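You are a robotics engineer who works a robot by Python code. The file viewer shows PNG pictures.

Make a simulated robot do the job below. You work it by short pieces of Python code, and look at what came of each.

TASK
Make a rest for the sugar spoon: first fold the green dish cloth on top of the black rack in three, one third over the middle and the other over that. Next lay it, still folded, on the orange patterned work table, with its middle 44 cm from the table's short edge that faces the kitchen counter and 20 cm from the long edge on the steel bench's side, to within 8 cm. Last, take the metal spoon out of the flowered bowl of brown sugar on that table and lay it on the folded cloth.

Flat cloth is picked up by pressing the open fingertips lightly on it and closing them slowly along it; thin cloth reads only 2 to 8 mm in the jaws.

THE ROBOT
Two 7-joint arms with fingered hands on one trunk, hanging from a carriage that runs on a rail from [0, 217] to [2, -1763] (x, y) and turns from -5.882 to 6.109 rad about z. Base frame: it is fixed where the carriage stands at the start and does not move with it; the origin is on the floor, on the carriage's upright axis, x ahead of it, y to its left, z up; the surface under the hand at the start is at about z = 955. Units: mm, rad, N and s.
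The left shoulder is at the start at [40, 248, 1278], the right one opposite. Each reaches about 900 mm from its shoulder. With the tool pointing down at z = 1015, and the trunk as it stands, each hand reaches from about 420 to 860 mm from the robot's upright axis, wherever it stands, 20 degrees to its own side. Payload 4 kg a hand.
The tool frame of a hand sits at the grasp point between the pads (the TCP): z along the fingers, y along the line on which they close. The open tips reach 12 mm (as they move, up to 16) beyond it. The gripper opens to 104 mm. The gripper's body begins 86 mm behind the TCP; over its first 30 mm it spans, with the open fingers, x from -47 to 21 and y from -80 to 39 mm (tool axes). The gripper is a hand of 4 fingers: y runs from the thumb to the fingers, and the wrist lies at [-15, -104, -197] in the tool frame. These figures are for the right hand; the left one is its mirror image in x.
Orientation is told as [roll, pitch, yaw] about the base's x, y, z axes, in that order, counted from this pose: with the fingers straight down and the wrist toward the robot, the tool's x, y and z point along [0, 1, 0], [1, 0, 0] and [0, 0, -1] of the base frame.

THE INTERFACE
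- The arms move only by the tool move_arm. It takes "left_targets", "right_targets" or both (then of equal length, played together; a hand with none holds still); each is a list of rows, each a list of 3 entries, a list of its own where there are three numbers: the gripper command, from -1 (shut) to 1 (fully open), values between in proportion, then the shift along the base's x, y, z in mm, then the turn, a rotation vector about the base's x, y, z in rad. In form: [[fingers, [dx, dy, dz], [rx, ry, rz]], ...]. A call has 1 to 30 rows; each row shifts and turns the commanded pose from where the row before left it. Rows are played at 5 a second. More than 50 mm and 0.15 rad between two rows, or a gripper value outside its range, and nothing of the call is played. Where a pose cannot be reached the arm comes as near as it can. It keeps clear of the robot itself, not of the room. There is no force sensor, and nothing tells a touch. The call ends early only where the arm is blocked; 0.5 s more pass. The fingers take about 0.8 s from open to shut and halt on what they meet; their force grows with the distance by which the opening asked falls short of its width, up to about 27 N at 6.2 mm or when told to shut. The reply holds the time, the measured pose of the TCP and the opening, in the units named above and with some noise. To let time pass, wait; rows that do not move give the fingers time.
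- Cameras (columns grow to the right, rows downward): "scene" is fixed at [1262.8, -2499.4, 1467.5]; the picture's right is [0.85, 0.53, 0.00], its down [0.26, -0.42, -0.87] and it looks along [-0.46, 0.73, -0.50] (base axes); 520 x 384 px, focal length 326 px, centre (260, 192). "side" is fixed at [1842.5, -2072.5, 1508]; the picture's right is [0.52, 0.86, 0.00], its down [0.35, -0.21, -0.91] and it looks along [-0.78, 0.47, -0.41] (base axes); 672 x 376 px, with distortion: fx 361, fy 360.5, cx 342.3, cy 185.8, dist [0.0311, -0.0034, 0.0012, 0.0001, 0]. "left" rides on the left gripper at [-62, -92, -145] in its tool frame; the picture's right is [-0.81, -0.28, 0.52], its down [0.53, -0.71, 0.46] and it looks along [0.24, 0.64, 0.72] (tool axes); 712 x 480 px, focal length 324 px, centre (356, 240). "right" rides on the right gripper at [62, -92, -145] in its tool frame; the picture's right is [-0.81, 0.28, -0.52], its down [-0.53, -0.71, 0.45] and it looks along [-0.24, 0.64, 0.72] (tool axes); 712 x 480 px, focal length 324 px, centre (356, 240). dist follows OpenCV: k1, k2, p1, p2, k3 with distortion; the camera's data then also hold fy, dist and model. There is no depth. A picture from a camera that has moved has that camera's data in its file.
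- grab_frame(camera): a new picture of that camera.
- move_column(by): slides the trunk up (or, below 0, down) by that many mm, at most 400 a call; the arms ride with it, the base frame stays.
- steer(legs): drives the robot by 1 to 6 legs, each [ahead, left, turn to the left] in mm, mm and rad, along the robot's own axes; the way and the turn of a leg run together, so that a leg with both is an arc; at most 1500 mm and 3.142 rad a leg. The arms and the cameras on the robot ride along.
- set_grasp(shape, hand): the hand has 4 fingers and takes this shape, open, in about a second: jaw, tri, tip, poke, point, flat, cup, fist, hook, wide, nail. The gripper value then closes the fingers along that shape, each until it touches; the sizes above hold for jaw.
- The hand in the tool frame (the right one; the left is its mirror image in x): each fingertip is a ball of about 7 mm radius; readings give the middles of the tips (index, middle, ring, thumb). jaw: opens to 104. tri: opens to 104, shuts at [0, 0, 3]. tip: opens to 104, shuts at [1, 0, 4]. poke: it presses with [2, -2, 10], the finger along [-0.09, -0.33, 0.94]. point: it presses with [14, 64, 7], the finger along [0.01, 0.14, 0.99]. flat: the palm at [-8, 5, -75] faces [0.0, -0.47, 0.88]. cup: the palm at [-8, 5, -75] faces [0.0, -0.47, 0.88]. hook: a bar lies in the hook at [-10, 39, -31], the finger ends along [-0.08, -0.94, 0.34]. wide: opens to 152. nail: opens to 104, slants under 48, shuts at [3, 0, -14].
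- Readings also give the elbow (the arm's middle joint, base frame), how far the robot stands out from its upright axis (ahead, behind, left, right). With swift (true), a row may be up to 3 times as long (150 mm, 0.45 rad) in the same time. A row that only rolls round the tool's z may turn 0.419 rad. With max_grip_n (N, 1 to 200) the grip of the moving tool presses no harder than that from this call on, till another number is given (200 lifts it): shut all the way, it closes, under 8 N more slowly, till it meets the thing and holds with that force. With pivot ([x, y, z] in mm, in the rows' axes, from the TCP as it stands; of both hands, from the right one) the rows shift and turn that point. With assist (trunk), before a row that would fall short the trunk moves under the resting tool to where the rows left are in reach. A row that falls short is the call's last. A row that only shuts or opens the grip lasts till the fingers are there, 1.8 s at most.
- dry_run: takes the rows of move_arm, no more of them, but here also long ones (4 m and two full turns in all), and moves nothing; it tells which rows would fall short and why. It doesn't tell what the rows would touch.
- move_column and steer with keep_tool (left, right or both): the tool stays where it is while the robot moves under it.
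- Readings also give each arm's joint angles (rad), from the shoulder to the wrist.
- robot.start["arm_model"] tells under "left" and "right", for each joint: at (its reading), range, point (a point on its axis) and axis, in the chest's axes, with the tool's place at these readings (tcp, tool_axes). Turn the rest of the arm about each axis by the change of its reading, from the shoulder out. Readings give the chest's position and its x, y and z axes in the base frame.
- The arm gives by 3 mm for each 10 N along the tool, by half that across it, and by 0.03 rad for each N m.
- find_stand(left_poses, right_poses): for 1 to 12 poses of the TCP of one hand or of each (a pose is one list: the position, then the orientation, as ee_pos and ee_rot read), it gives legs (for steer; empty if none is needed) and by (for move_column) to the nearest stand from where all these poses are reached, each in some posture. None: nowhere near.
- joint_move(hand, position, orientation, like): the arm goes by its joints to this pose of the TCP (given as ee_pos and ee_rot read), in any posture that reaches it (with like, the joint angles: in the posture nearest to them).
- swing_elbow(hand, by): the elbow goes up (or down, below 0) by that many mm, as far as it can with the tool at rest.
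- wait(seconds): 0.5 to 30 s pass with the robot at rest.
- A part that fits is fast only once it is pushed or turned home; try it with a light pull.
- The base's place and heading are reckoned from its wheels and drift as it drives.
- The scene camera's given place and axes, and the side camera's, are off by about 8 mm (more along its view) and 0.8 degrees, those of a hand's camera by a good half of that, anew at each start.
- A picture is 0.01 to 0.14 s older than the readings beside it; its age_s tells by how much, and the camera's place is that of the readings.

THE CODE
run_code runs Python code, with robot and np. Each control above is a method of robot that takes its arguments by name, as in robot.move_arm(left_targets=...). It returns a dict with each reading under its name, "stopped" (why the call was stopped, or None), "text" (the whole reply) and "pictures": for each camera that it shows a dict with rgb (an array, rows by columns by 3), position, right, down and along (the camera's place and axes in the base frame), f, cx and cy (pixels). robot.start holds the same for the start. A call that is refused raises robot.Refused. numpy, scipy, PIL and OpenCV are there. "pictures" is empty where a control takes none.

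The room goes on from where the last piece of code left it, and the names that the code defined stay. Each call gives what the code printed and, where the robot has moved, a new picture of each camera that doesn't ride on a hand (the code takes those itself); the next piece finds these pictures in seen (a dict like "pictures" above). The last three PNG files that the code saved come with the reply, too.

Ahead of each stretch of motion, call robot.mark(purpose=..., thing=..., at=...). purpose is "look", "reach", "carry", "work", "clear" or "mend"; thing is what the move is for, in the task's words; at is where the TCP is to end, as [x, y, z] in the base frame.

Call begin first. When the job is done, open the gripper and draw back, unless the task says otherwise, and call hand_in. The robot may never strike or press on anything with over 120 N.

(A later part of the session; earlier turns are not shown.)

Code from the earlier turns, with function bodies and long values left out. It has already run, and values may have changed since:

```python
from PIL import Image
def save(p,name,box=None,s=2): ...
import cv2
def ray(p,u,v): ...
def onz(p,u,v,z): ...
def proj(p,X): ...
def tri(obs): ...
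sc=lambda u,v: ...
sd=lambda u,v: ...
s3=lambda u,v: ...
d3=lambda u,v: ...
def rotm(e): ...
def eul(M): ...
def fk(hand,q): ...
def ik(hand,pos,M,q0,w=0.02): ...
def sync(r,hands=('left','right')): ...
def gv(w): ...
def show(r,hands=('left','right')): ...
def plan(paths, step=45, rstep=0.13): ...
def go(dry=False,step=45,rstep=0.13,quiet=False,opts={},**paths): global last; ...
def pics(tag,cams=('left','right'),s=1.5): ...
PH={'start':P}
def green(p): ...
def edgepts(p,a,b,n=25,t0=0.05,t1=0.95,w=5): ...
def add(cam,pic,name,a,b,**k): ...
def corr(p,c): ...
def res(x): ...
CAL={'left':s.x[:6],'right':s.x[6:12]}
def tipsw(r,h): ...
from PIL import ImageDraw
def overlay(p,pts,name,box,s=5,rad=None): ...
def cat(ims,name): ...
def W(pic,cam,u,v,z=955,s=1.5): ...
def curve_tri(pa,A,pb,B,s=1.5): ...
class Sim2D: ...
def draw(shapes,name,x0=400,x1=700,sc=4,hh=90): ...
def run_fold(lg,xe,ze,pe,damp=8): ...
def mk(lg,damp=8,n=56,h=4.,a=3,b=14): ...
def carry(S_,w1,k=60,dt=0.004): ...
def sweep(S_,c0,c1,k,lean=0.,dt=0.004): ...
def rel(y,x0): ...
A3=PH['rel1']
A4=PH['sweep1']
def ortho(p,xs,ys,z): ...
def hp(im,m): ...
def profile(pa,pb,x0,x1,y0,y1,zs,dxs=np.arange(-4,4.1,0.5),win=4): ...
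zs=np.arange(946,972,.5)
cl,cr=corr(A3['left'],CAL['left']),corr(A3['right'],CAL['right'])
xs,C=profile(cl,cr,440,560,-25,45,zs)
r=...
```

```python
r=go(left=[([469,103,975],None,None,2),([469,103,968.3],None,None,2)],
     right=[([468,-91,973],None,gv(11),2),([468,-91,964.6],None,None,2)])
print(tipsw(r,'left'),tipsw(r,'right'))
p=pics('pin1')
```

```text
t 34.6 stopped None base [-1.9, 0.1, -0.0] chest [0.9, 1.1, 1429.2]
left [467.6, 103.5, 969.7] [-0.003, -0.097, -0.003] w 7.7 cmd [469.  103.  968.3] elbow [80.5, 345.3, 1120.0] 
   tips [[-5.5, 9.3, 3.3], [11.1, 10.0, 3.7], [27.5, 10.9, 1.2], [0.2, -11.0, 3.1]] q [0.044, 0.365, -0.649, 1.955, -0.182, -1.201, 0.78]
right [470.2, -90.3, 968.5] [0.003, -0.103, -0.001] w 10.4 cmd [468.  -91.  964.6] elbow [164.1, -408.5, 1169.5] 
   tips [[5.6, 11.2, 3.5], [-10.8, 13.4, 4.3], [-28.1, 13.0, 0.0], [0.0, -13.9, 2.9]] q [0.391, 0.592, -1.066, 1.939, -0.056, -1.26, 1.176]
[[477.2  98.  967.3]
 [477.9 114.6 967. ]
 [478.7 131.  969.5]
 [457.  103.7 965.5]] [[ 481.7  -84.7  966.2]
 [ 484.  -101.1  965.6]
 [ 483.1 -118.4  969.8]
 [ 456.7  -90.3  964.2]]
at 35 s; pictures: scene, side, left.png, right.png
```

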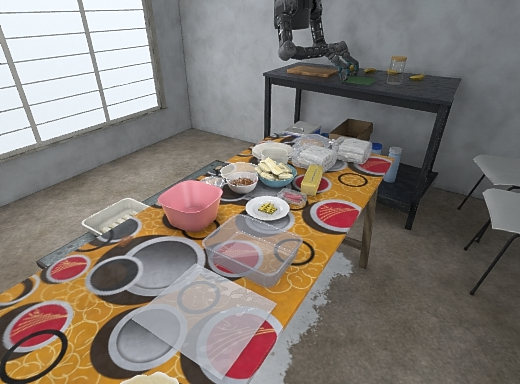

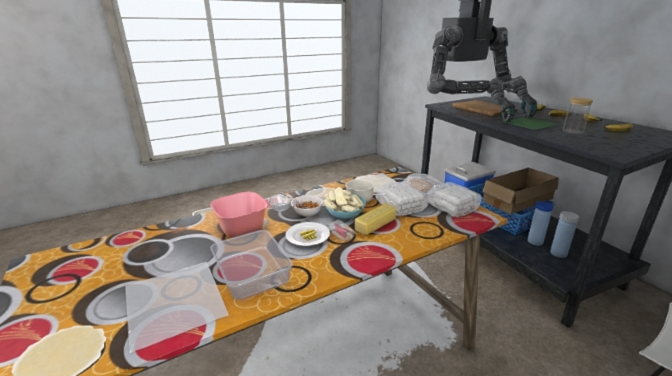

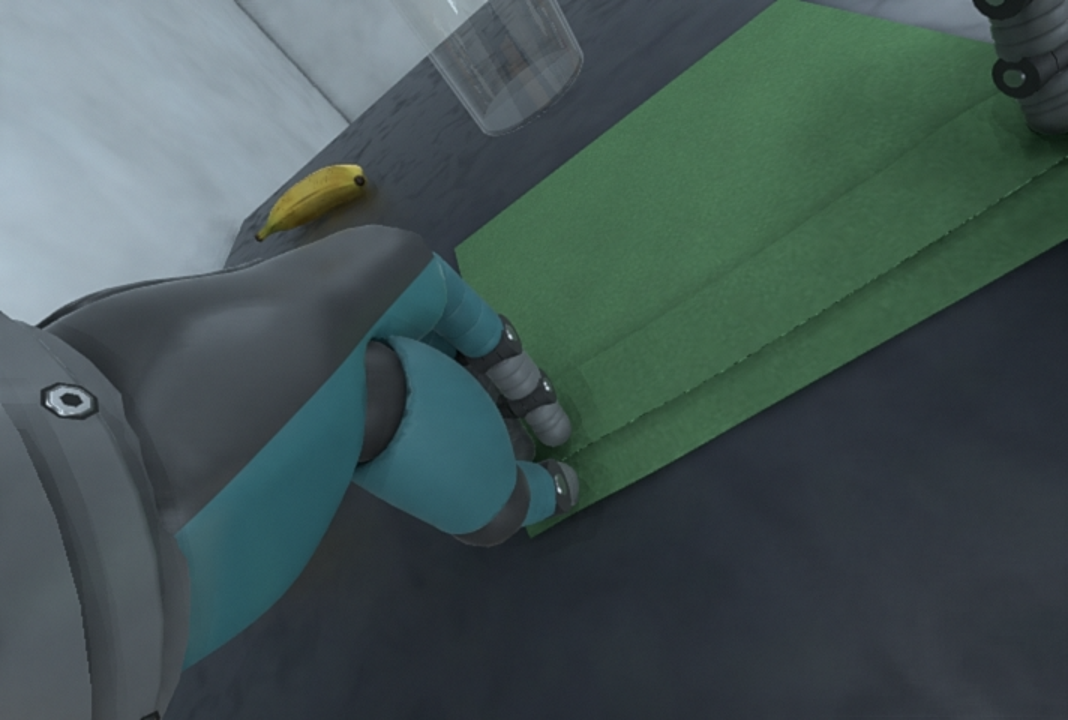

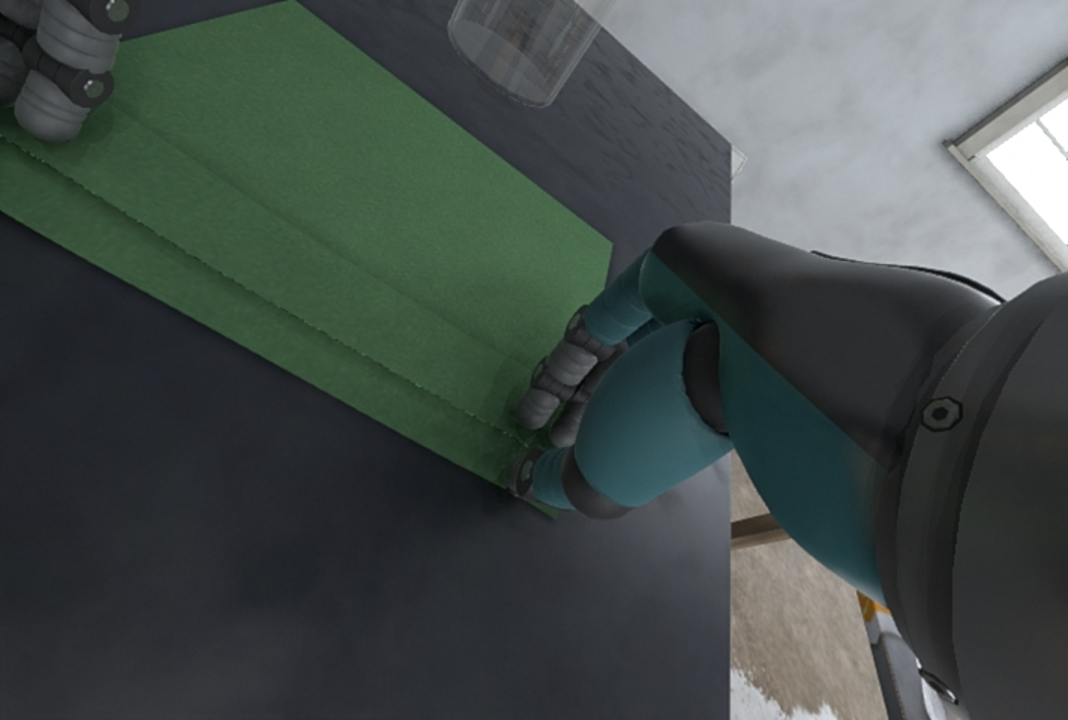

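```python
def spread(x0,y,z,w0,ws):
    return [([x0+(w-w0)/2,y,z],[0,-2.4/(w+15),0],gv(w),1) for w in ws]
r=go(left=spread(469,103,968.3,7,[13,19,25,31,37]),right=spread(468,-91,964.6,11,[17,23,29,35,41]))
print(tipsw(r,'left'),tipsw(r,'right'))
p=pics('pin2')
```

```text
t 36.0 stopped None base [-1.9, 0.1, -0.0] chest [0.2, -1.0, 1428.4]
left [485.7, 103.4, 969.2] [-0.004, -0.045, 0.0] w 40.7 cmd [484.  103.  968.3] elbow [99.1, 342.1, 1121.8] 
   tips [[-5.4, 26.1, 3.6], [11.4, 26.2, 4.0], [27.8, 24.8, 0.4], [-0.4, -31.2, 3.2]] q [0.112, 0.347, -0.646, 1.897, -0.105, -1.241, 0.75]
right [484.4, -91.4, 969.4] [0.003, -0.043, -0.002] w 44.4 cmd [483.  -91.  964.6] elbow [175.0, -397.9, 1169.9] 
   tips [[6.2, 27.1, 4.6], [-10.6, 26.6, 3.9], [-28.3, 28.0, -0.3], [-0.2, -34.8, 1.2]] q [0.433, 0.565, -1.042, 1.88, 0.047, -1.267, 1.117]
[[511.9  98.  966.8]
 [512.1 114.8 966.3]
 [510.5 131.2 969.8]
 [454.7 103.  964.6]] [[ 511.7  -85.2  966. ]
 [ 511.1 -102.   966.6]
 [ 512.3 -119.8  970.8]
 [ 449.7  -91.5  966.7]]
at 36 s; pictures: scene, side, left.png, right.png
```

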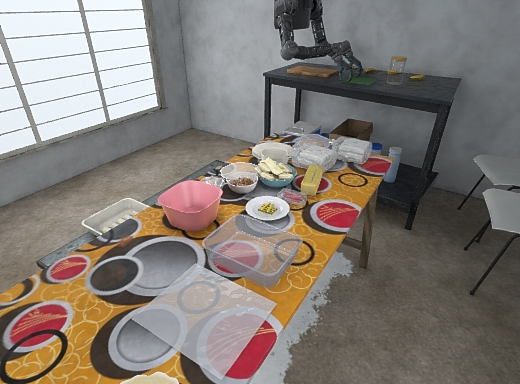

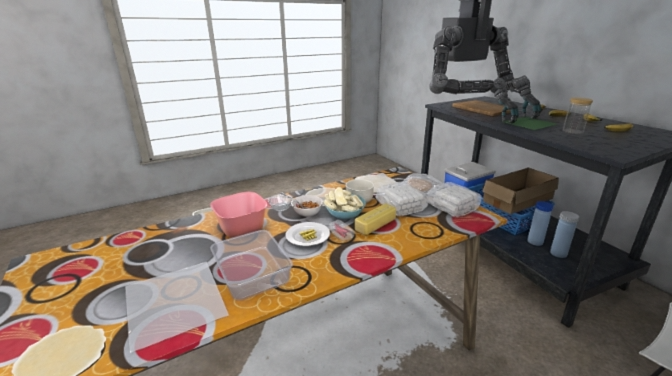

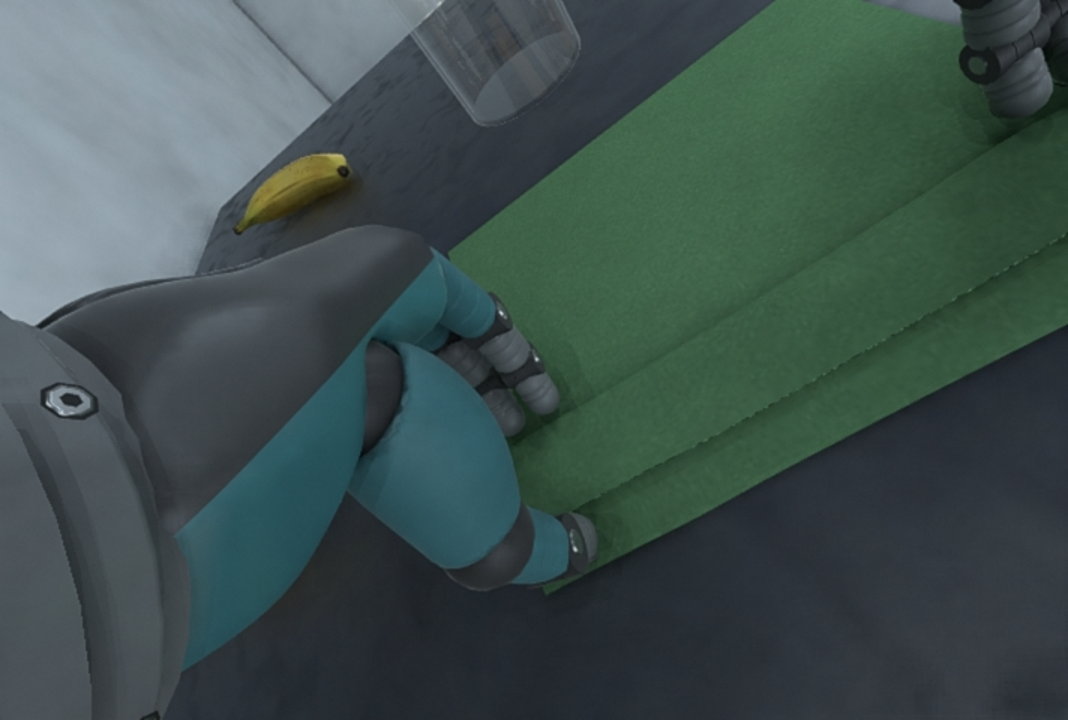

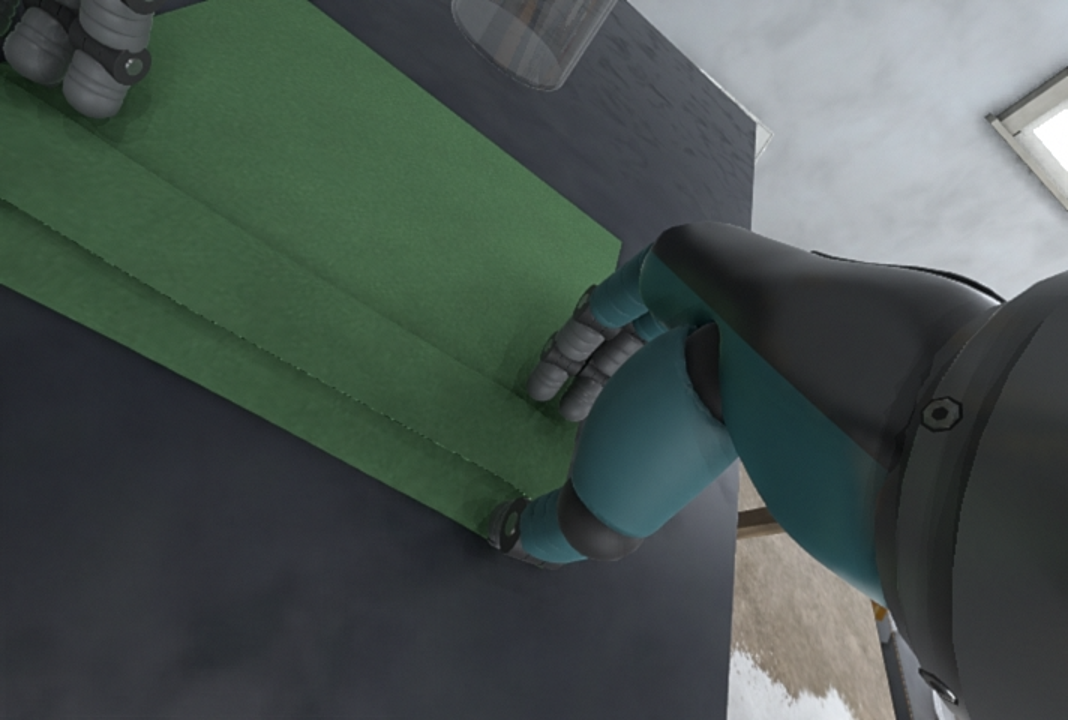

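```python
A5=PH['pin2']
print('edge',W(A5,'left',590,499,957),W(A5,'right',500,481,957),'fold',W(A5,'left',547,595,956),W(A5,'right',480,531,956),'apex',W(A5,'left',580,402,957),W(A5,'right',510,390,957))
r=go(left=[([484,103,973],None,None,1),([470,103,973],[0,-0.04,0],gv(9),3),(None,None,None,1),([470,103,968],None,None,2)],
     right=[([483,-91,970],None,None,1),([468,-91,970],[0,-0.04,0],gv(11),3),(None,None,None,1),([468,-91,964.3],None,None,2)])
print(tipsw(r,'left'),tipsw(r,'right'))
p=pics('pin3')
```

```text
edge [466.9  94.1 957. ] [468.2 -88.2 957. ] fold [444.6 120.1 956. ] [448.5 -87.8 956. ] apex [505.   84.1 957. ] [507.2 -78.7 957. ]
t 38.1 stopped None base [-1.9, 0.1, -0.0] chest [-0.1, -1.1, 1428.5]
left [468.6, 103.1, 969.2] [-0.002, -0.037, 0.0] w 7.0 cmd [470. 103. 968.] elbow [87.0, 343.4, 1118.8] 
   tips [[-6.1, 11.1, 4.0], [11.1, 10.6, 3.9], [27.0, 12.3, 0.2], [0.1, -9.6, 3.0]] q [0.082, 0.358, -0.648, 1.936, -0.115, -1.257, 0.757]
right [469.8, -90.6, 966.1] [0.004, -0.044, 0.0] w 9.4 cmd [468.  -91.  964.3] elbow [163.4, -403.4, 1172.4] 
   tips [[6.0, 10.4, 3.7], [-11.4, 12.0, 4.0], [-26.4, 12.9, 0.7], [0.2, -11.8, 3.7]] q [0.403, 0.578, -1.047, 1.92, 0.019, -1.283, 1.134]
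[[479.8  97.  965.6]
 [479.3 114.2 965.7]
 [480.9 130.1 969.4]
 [459.1 103.2 965.8]] [[ 480.4  -84.6  962.9]
 [ 482.  -102.   962.6]
 [ 482.7 -117.   965.9]
 [ 458.2  -90.4  961.9]]
at 38 s; pictures: scene, side, left.png, right.png
```

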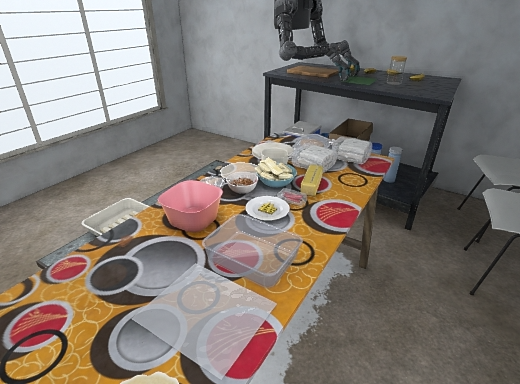

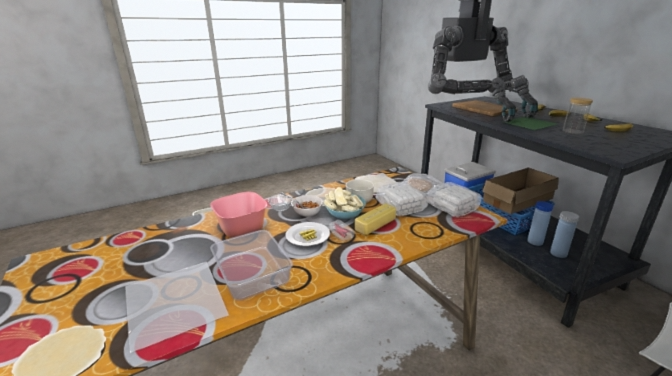

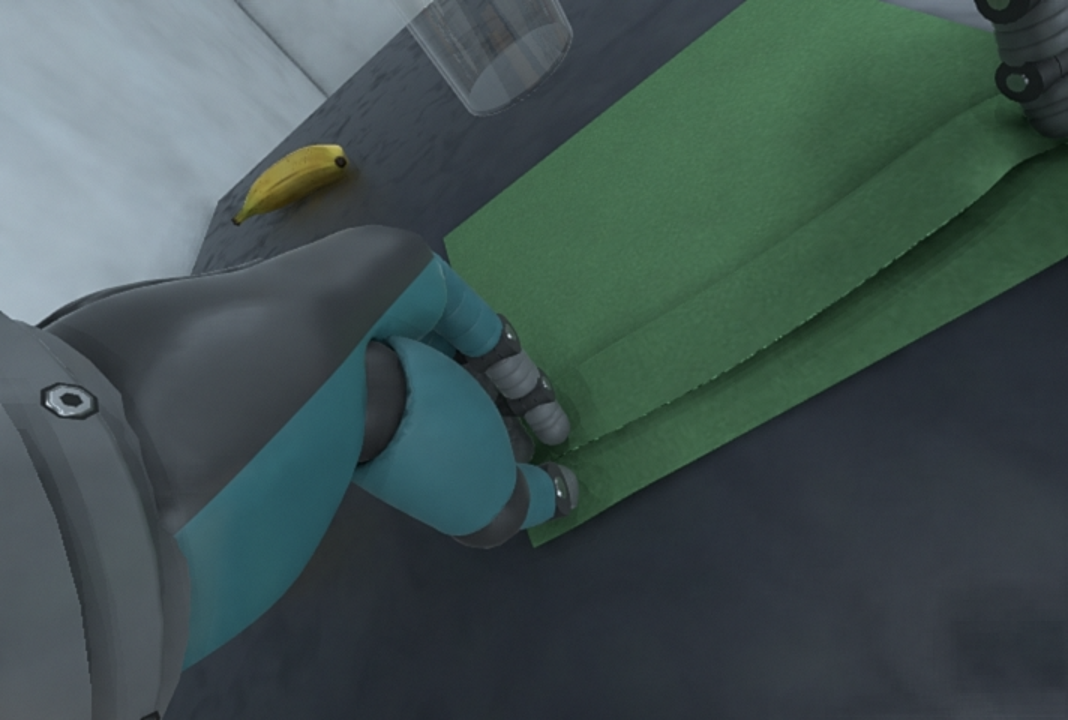

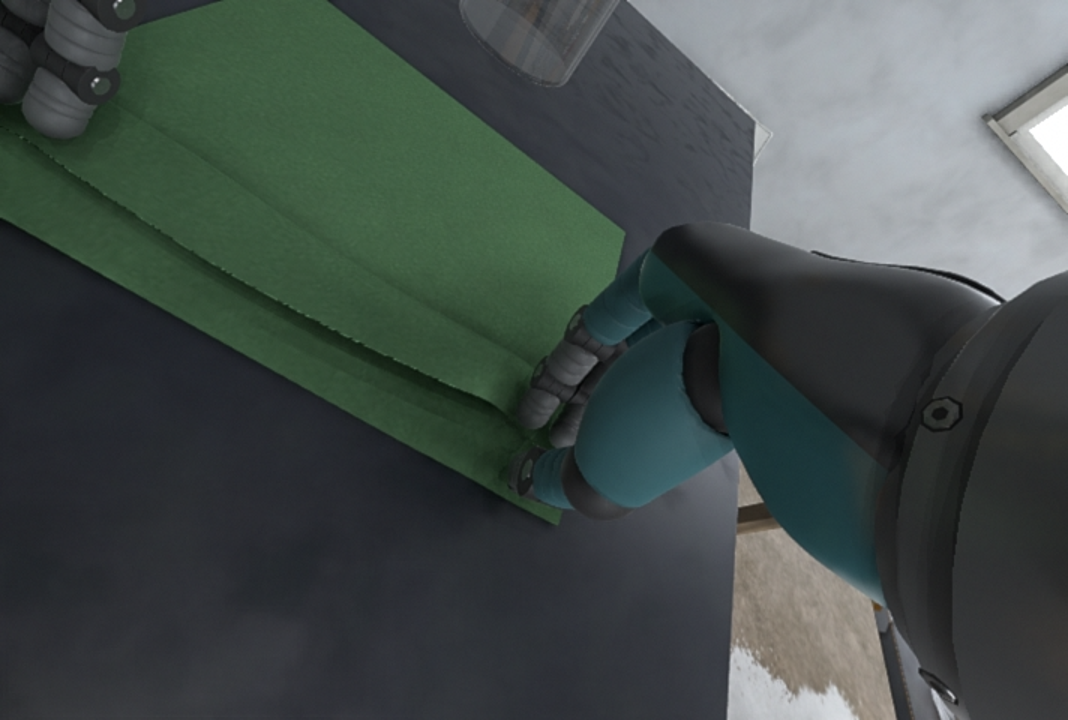

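```python
def spread(x0,y,z,w0,ws,d=0.9):
    return [([x0+(w-w0)/2+0.5,y,z],[0,-d/(w+15),0],gv(w),1) for w in ws]
r=go(left=spread(470,103,967.7,9,[15,21,27,33,39]),right=spread(468,-91,964.3,11,[17,23,29,35,41]))
print(tipsw(r,'left'),tipsw(r,'right'))
p=pics('pin4')
```

```text
t 40.2 stopped None base [-1.9, 0.1, -0.0] chest [0.7, -0.7, 1428.3]
left [485.4, 104.4, 967.7] [-0.004, -0.014, -0.001] w 46.1 cmd [485.5 103.  967.7] elbow [102.9, 337.9, 1120.5] 
   tips [[-6.2, 31.0, 4.1], [11.7, 31.9, 4.6], [28.1, 26.8, 0.2], [0.0, -27.3, 2.4]] q [0.129, 0.335, -0.637, 1.883, -0.073, -1.269, 0.728]
right [487.4, -90.3, 968.6] [0.003, -0.022, 0.002] w 45.3 cmd [483.5 -91.  964.3] elbow [180.1, -399.6, 1174.3] 
   tips [[6.0, 31.8, 4.6], [-10.5, 32.1, 3.4], [-28.0, 28.6, 0.1], [0.0, -28.0, 2.8]] q [0.452, 0.564, -1.047, 1.871, 0.082, -1.276, 1.11]
[[516.4  98.2 964.1]
 [517.4 116.  963.5]
 [512.2 132.5 967.8]
 [458.1 104.4 964.9]] [[ 519.3  -84.2  964.7]
 [ 519.6 -100.7  965.9]
 [ 516.1 -118.2  969. ]
 [ 459.5  -90.3  965.2]]
at 40 s; pictures: scene, side, left.png, right.png
```

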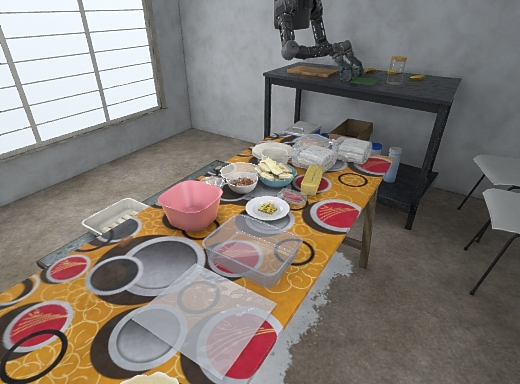

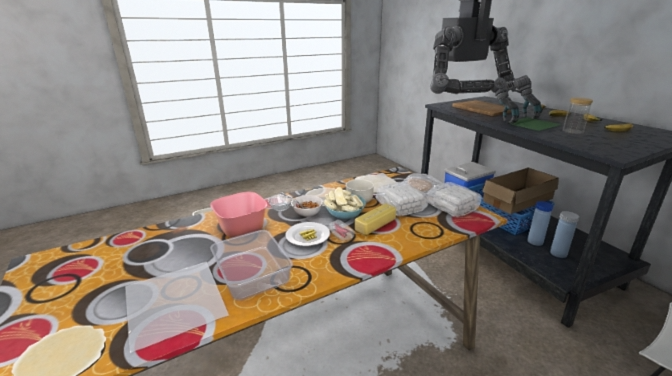

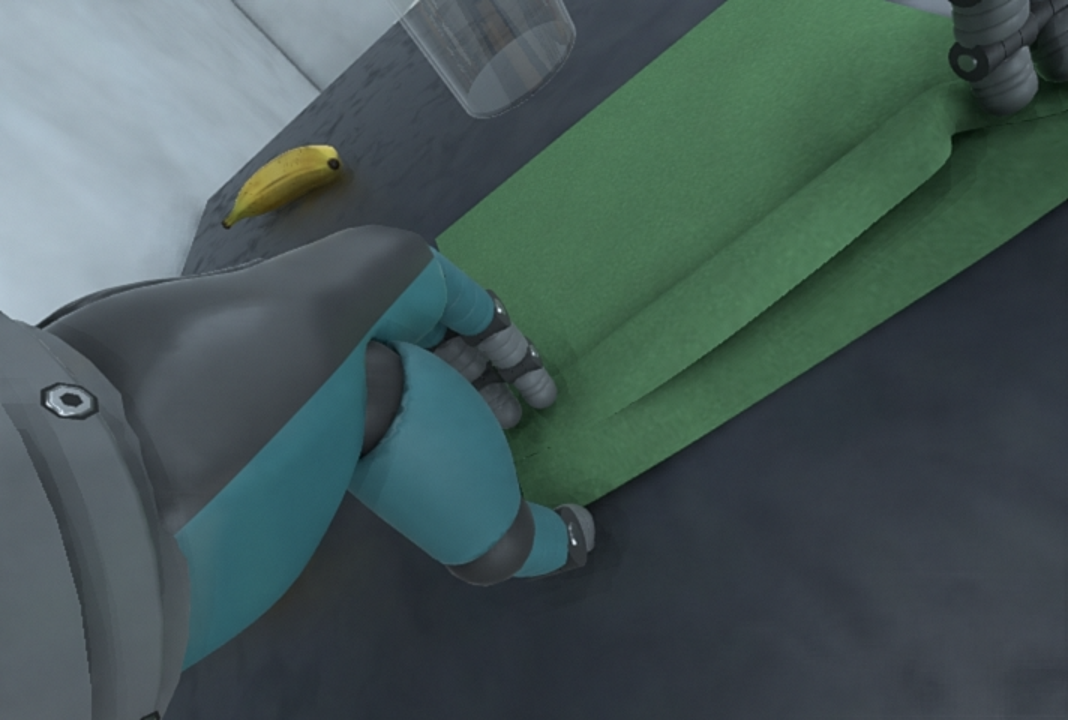

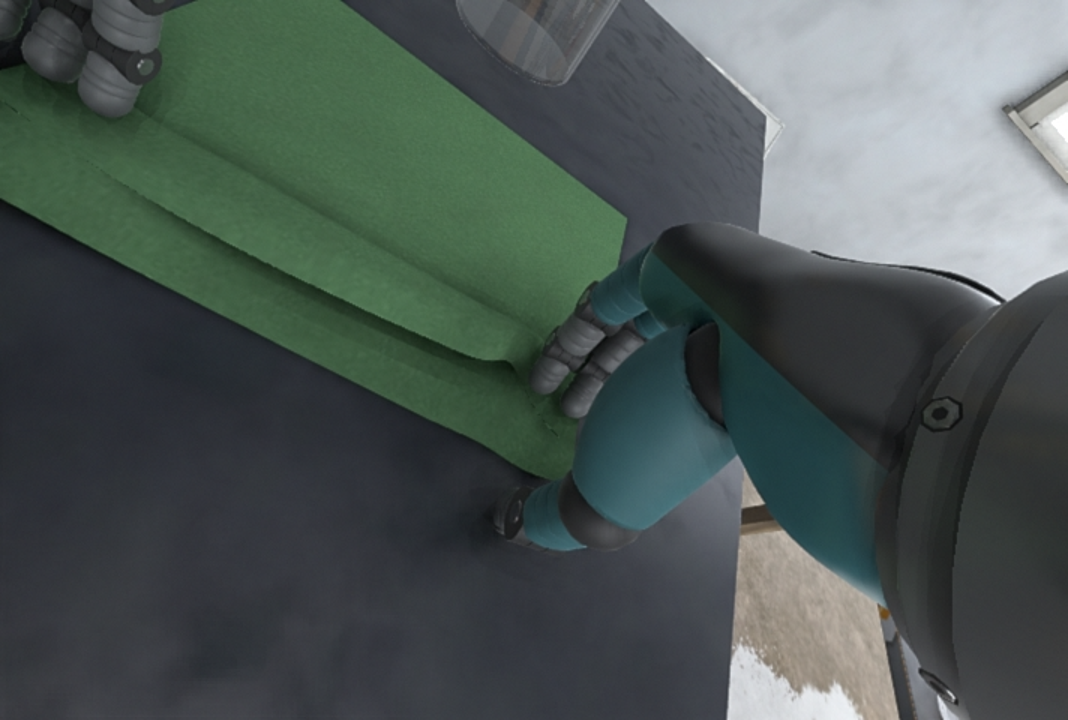

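```python
A6=PH['pin4']
def top(pic,z=957,x0=400,x1=700,y0=-140,y1=150,name='a.png',sc=3,cams=('left','right')):
    xs=np.arange(x1,x0,-1/sc);ys=np.arange(y1,y0,-1/sc);ims=[]
    for c in cams:
        im,m=ortho(corr(pic[c],CAL[c]),xs,ys,z);im=np.clip(im.astype(float)*1.7,0,255).astype(np.uint8);im[~m]=0
        im=Image.fromarray(im);d=ImageDraw.Draw(im)
        for x in range(int(np.ceil(x0/20)*20),int(x1),20):
            d.line([(0,(x1-x)*sc),(8,(x1-x)*sc)],fill='yellow');d.text((10,(x1-x)*sc-5),str(x),fill='yellow')
            for y in range(int(np.ceil(y0/20)*20),int(y1),20): d.point(((y1-y)*sc,(x1-x)*sc),fill='red')
        for y in range(int(np.ceil(y0/20)*20),int(y1),20): d.text(((y1-y)*sc-6,im.height-12),str(y),fill='yellow')
        ims.append(im)
    cat(ims,name)
top(A6)
print('far',W(A6,'left',437,237,956),W(A6,'right',627,218,956))
print('fold',W(A6,'left',600,500,957),W(A6,'left',1066,200,957),W(A6,'right',0,198,957),W(A6,'right',550,478,957))
cl,cr=corr(A6['left'],CAL['left']),corr(A6['right'],CAL['right'])
print('tunnel',tri([(cl,950/1.5,150/1.5),(cr,490/1.5,361/1.5)]))
zs=np.arange(946,980,.5)
for y0,y1 in [(40,70),(-10,20),(-55,-25)]:
    xs,C=profile(cl,cr,465,560,y0,y1,zs,dxs=np.arange(-4,2.1,1));o=[]
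    for k in range(8,len(xs),8):
        i,j=np.unravel_index(C[:,:,k].argmax(),C.shape[:2]);o.append(f'{xs[k]:.0f}:{zs[i]:.1f}({C[i,j,k]:.1f})')
    print(y0,y1,' '.join(o))
```

```text
far [677.7 128.6 956. ] [ 689.3 -109.   956. ]
fold [467.3  90.5 957. ] [479.8 -70.1 957. ] [467.9  83.8 957. ] [ 482.  -107.3  957. ]
tunnel (array([512.5, -64.1, 961.7]), [0.4, 0.4])
40 70 469:964.5(0.5) 473:954.0(0.7) 477:954.5(0.8) 481:955.5(0.8) 485:956.0(0.8) 489:956.5(0.7) 493:956.0(0.6) 497:959.5(0.8) 501:960.0(0.9) 505:961.0(0.8) 509:961.0(0.8) 513:962.0(0.7) 517:961.5(0.7) 521:960.5(0.6) 525:959.5(0.7) 529:959.0(0.4) 533:953.0(0.5) 537:953.0(0.7) 541:952.5(0.9) 545:952.5(0.8) 549:952.5(0.8) 553:952.5(0.8) 557:952.5(0.9)
-10 20 469:963.5(0.9) 473:954.5(0.9) 477:952.5(0.7) 481:953.0(0.8) 485:953.0(0.9) 489:978.5(0.9) 493:972.0(0.8) 497:965.0(0.9) 501:959.0(0.9) 505:952.5(0.9) 509:946.0(0.8) 513:965.0(0.7) 517:965.0(0.9) 521:964.5(0.7) 525:963.0(0.6) 529:962.0(0.7) 533:960.0(0.5) 537:953.5(0.4) 541:952.0(0.6) 545:952.0(0.8) 549:952.0(0.9) 553:952.5(0.9) 557:952.0(0.9)
-55 -25 469:970.5(1.0) 473:962.0(0.9) 477:953.5(0.9) 481:952.0(0.8) 485:952.5(0.8) 489:952.5(0.8) 493:953.0(0.7) 497:977.0(0.8) 501:972.0(0.9) 505:967.5(0.8) 509:961.5(0.9) 513:947.0(0.9) 517:947.5(0.8) 521:967.0(0.7) 525:966.0(0.7) 529:965.5(0.6) 533:966.0(0.7) 537:961.5(0.7) 541:955.5(0.6) 545:953.0(0.8) 549:953.0(0.7) 553:953.5(0.6) 557:953.0(0.5)
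at 40 s; pictures: a.png
```

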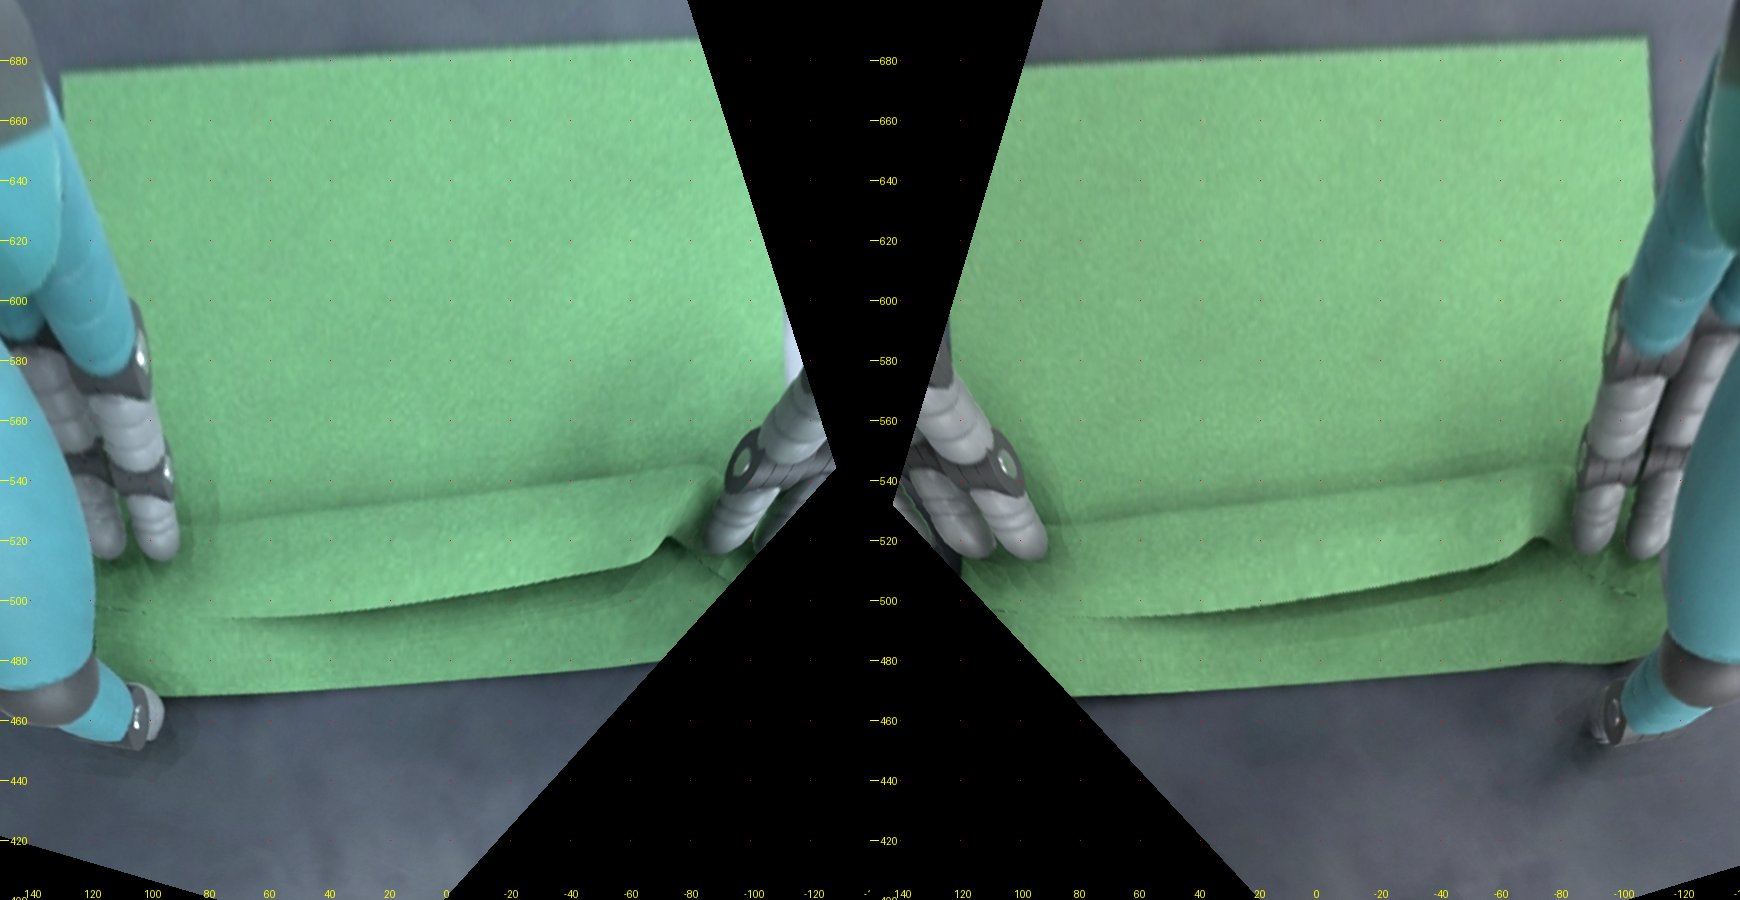

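```python
r=go(left=[([487,103,975],None,None,1),([490,103,995],[0,0,0],gv(60),2)],right=[([485,-91,972],None,None,1),([490,-91,993],[0,0,0],gv(60),2)])
p=pics('lift1');top(p)
```

```text
t 41.5 stopped None base [-1.9, 0.1, -0.0] chest [-1.7, -0.4, 1428.3]
left [488.1, 102.6, 993.8] [0.0, 0.003, 0.0] w 57.7 cmd [490. 103. 995.] elbow [115.0, 334.9, 1122.4] 
   tips [[-5.5, 36.8, 4.7], [10.6, 36.9, 4.0], [28.8, 36.8, 0.2], [0.5, -37.5, 2.8]] q [0.162, 0.328, -0.621, 1.923, -0.038, -1.349, 0.698]
right [489.9, -91.7, 994.6] [0.0, 0.0, 0.0] w 59.1 cmd [490. -91. 993.] elbow [188.4, -403.3, 1180.5] 
   tips [[6.7, 37.4, 3.9], [-11.3, 36.0, 4.1], [-27.9, 36.5, 0.4], [-0.3, -37.6, 3.1]] q [0.485, 0.564, -1.014, 1.908, 0.148, -1.342, 1.07]
at 42 s; pictures: scene, side, left.png, right.png, a.png
```

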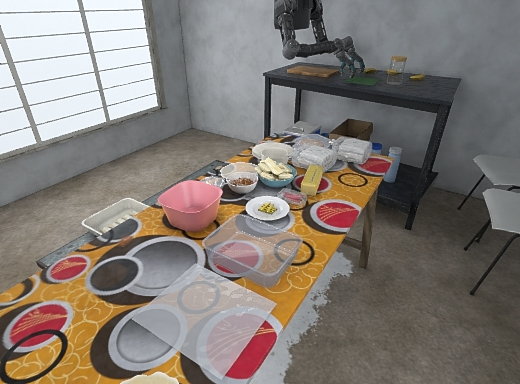

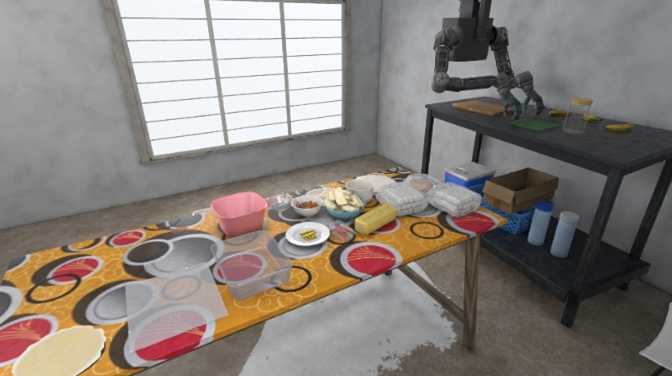

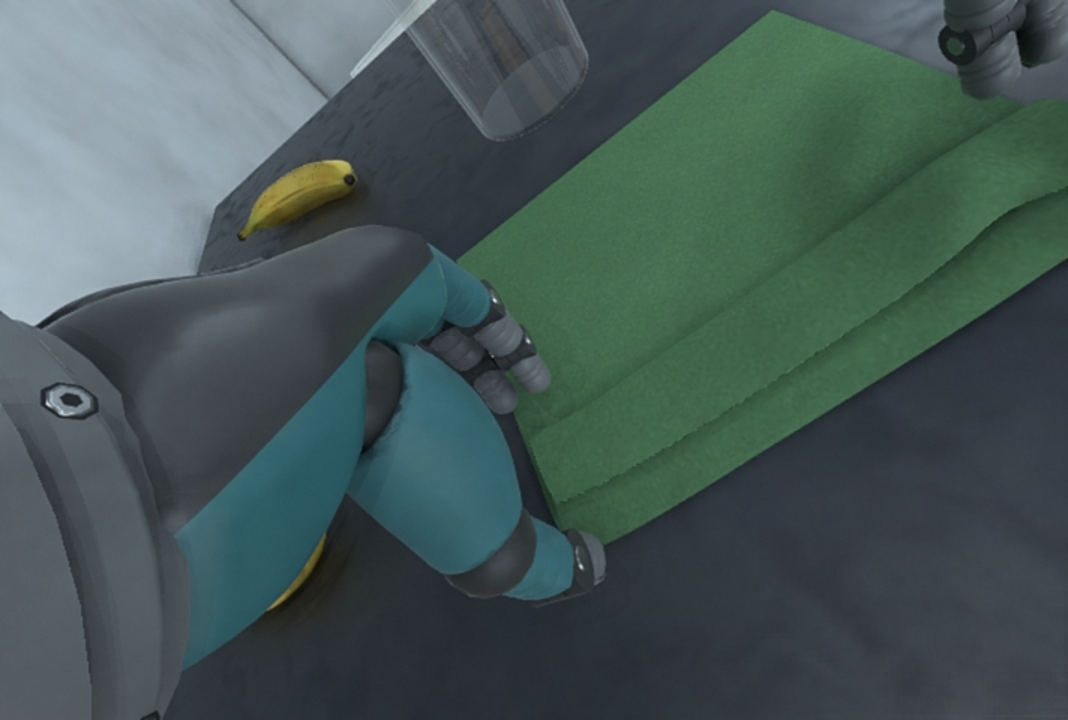

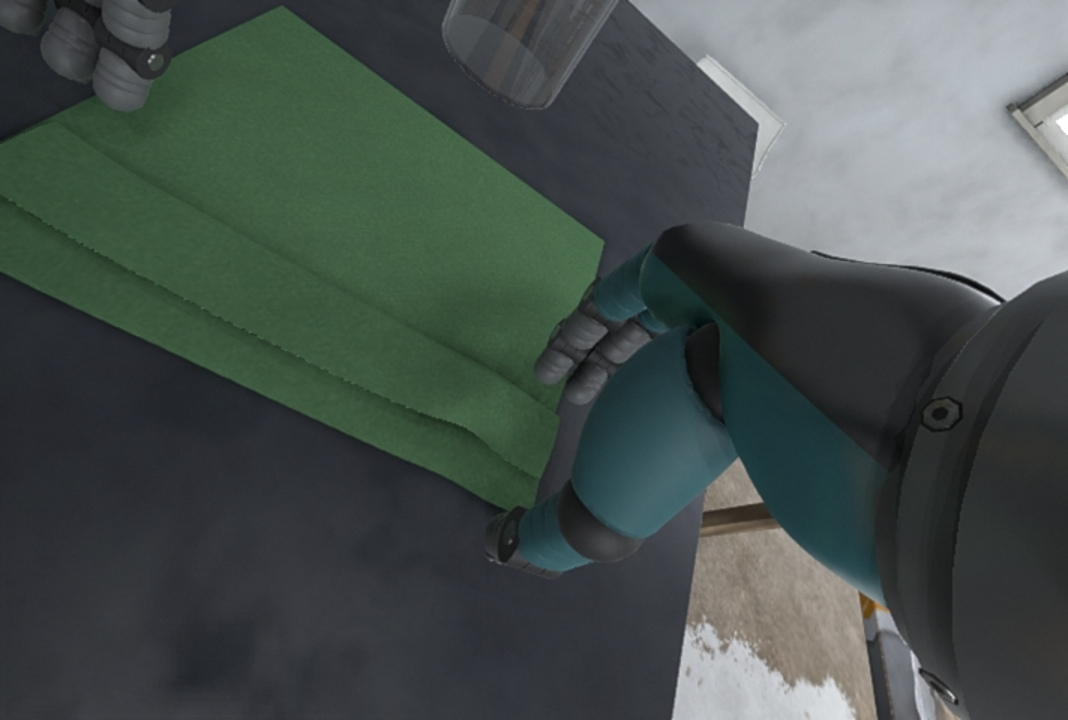

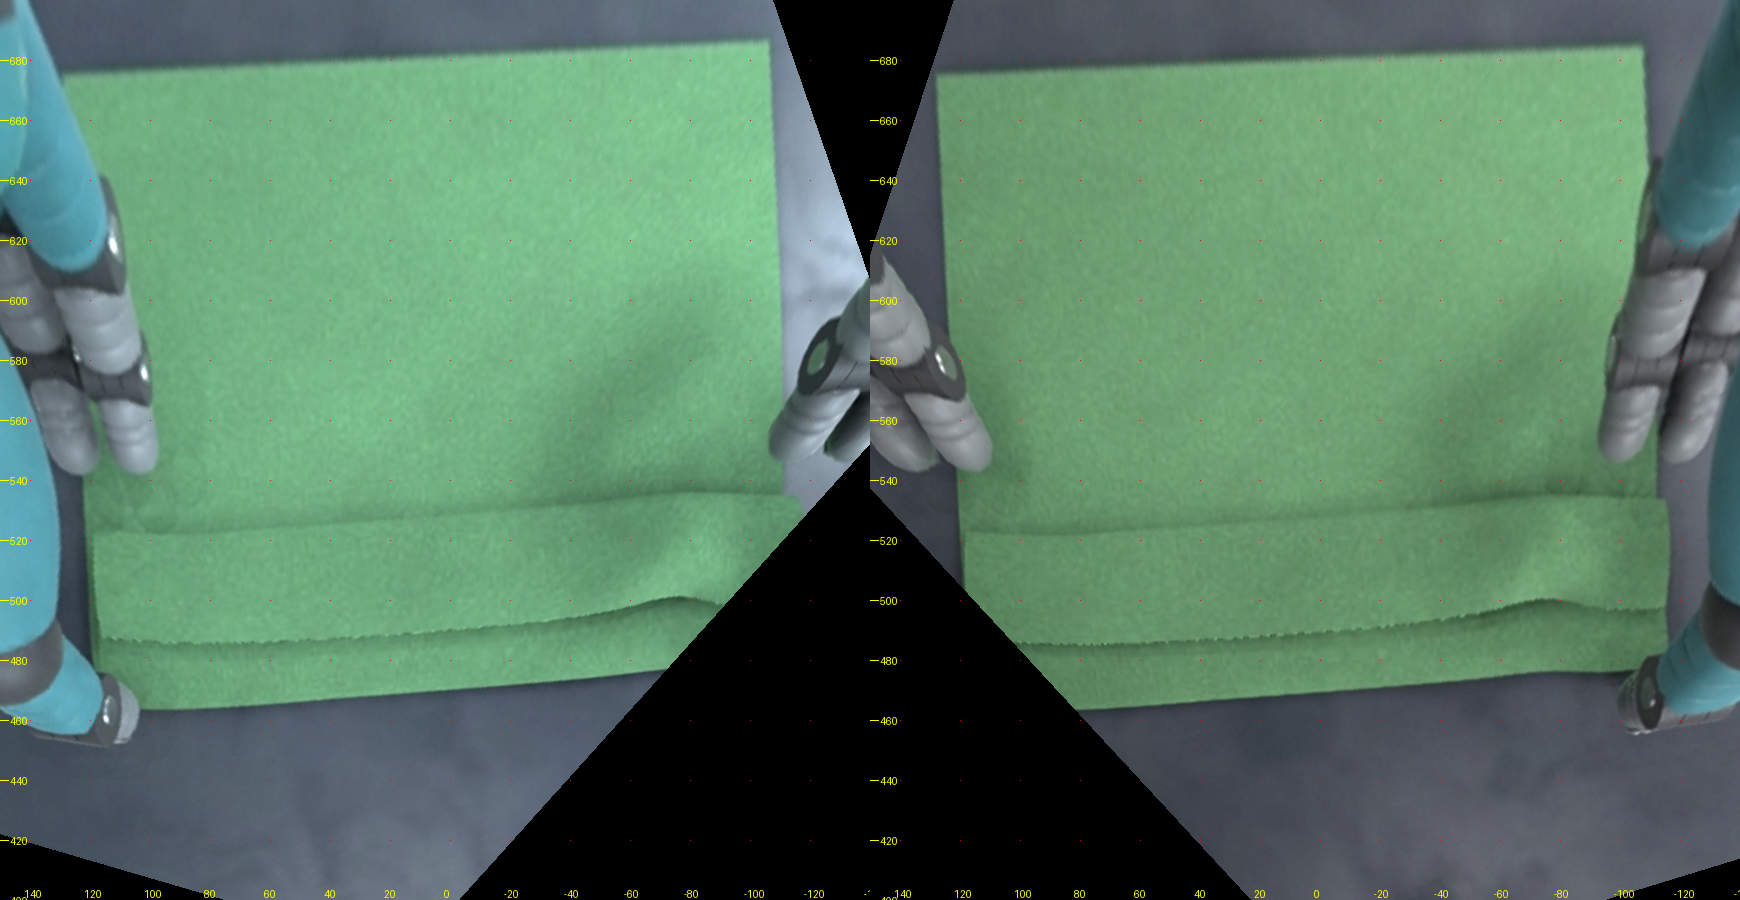

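```python
robot.mark(purpose='mend',thing='green dish cloth, doubled hem',at=[480,101,968])
pl=[([484,101,985],[0,-0.05,0.0],gv(22),2),([480,101,976],[0,-0.075,0.0],gv(8),2),(None,None,None,1),([480,101,967.5],None,None,2)]
pr=[([492,-88,983],[0,-0.05,0.05],gv(22),2),([491,-87,974],[0,-0.07,0.06],gv(10),2),(None,None,None,1),([491,-87,964.3],None,None,2)]
go(left=pl,right=pr,dry=True)
r=go(left=pl,right=pr)
print(tipsw(r,'left'),tipsw(r,'right'))
p=pics('pin5');top(p,x0=430,x1=600,sc=3)
```

```text
7 rows: every row is in reach
left fingertips at the last pose, as now bent (base frame): [[516.0, 96.0, 965.0], [516.0, 113.0, 965.0], [516.0, 130.0, 969.0], [441.0, 102.0, 960.0]]
right fingertips at the last pose, as now bent (base frame): [[529.0, -79.0, 965.0], [530.0, -96.0, 965.0], [531.0, -113.0, 969.0], [455.0, -90.0, 960.0]]
t 43.4 stopped None base [-1.9, 0.1, -0.0] chest [-1.6, -0.6, 1428.5]
left [479.1, 100.9, 966.3] [-0.003, -0.068, -0.002] w 6.8 cmd [480.  101.  967.5] elbow [91.4, 343.8, 1117.8] 
   tips [[-5.8, 7.5, 3.0], [11.0, 9.7, 2.3], [28.1, 10.8, 1.1], [0.3, -7.7, 2.3]] q [0.086, 0.347, -0.648, 1.916, -0.143, -1.222, 0.763]
right [493.1, -87.6, 966.3] [-0.002, -0.074, 0.059] w 9.1 cmd [491.  -87.  964.3] elbow [176.3, -399.4, 1174.0] 
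   tips [[6.8, 7.4, 3.5], [-11.1, 8.9, 2.9], [-28.3, 10.5, 0.4], [0.2, -6.6, 1.0]] q [0.445, 0.569, -1.054, 1.862, 0.038, -1.203, 1.082]
[[486.8  95.1 963.8]
 [489.  111.9 964.6]
 [490.  129.  965.9]
 [471.6 101.2 963.5]] [[ 500.3  -80.4  963.3]
 [ 502.8  -98.2  964.1]
 [ 505.2 -115.2  966.7]
 [ 486.6  -87.8  964.8]]
at 44 s; pictures: scene, side, left.png, right.png, a.png
```

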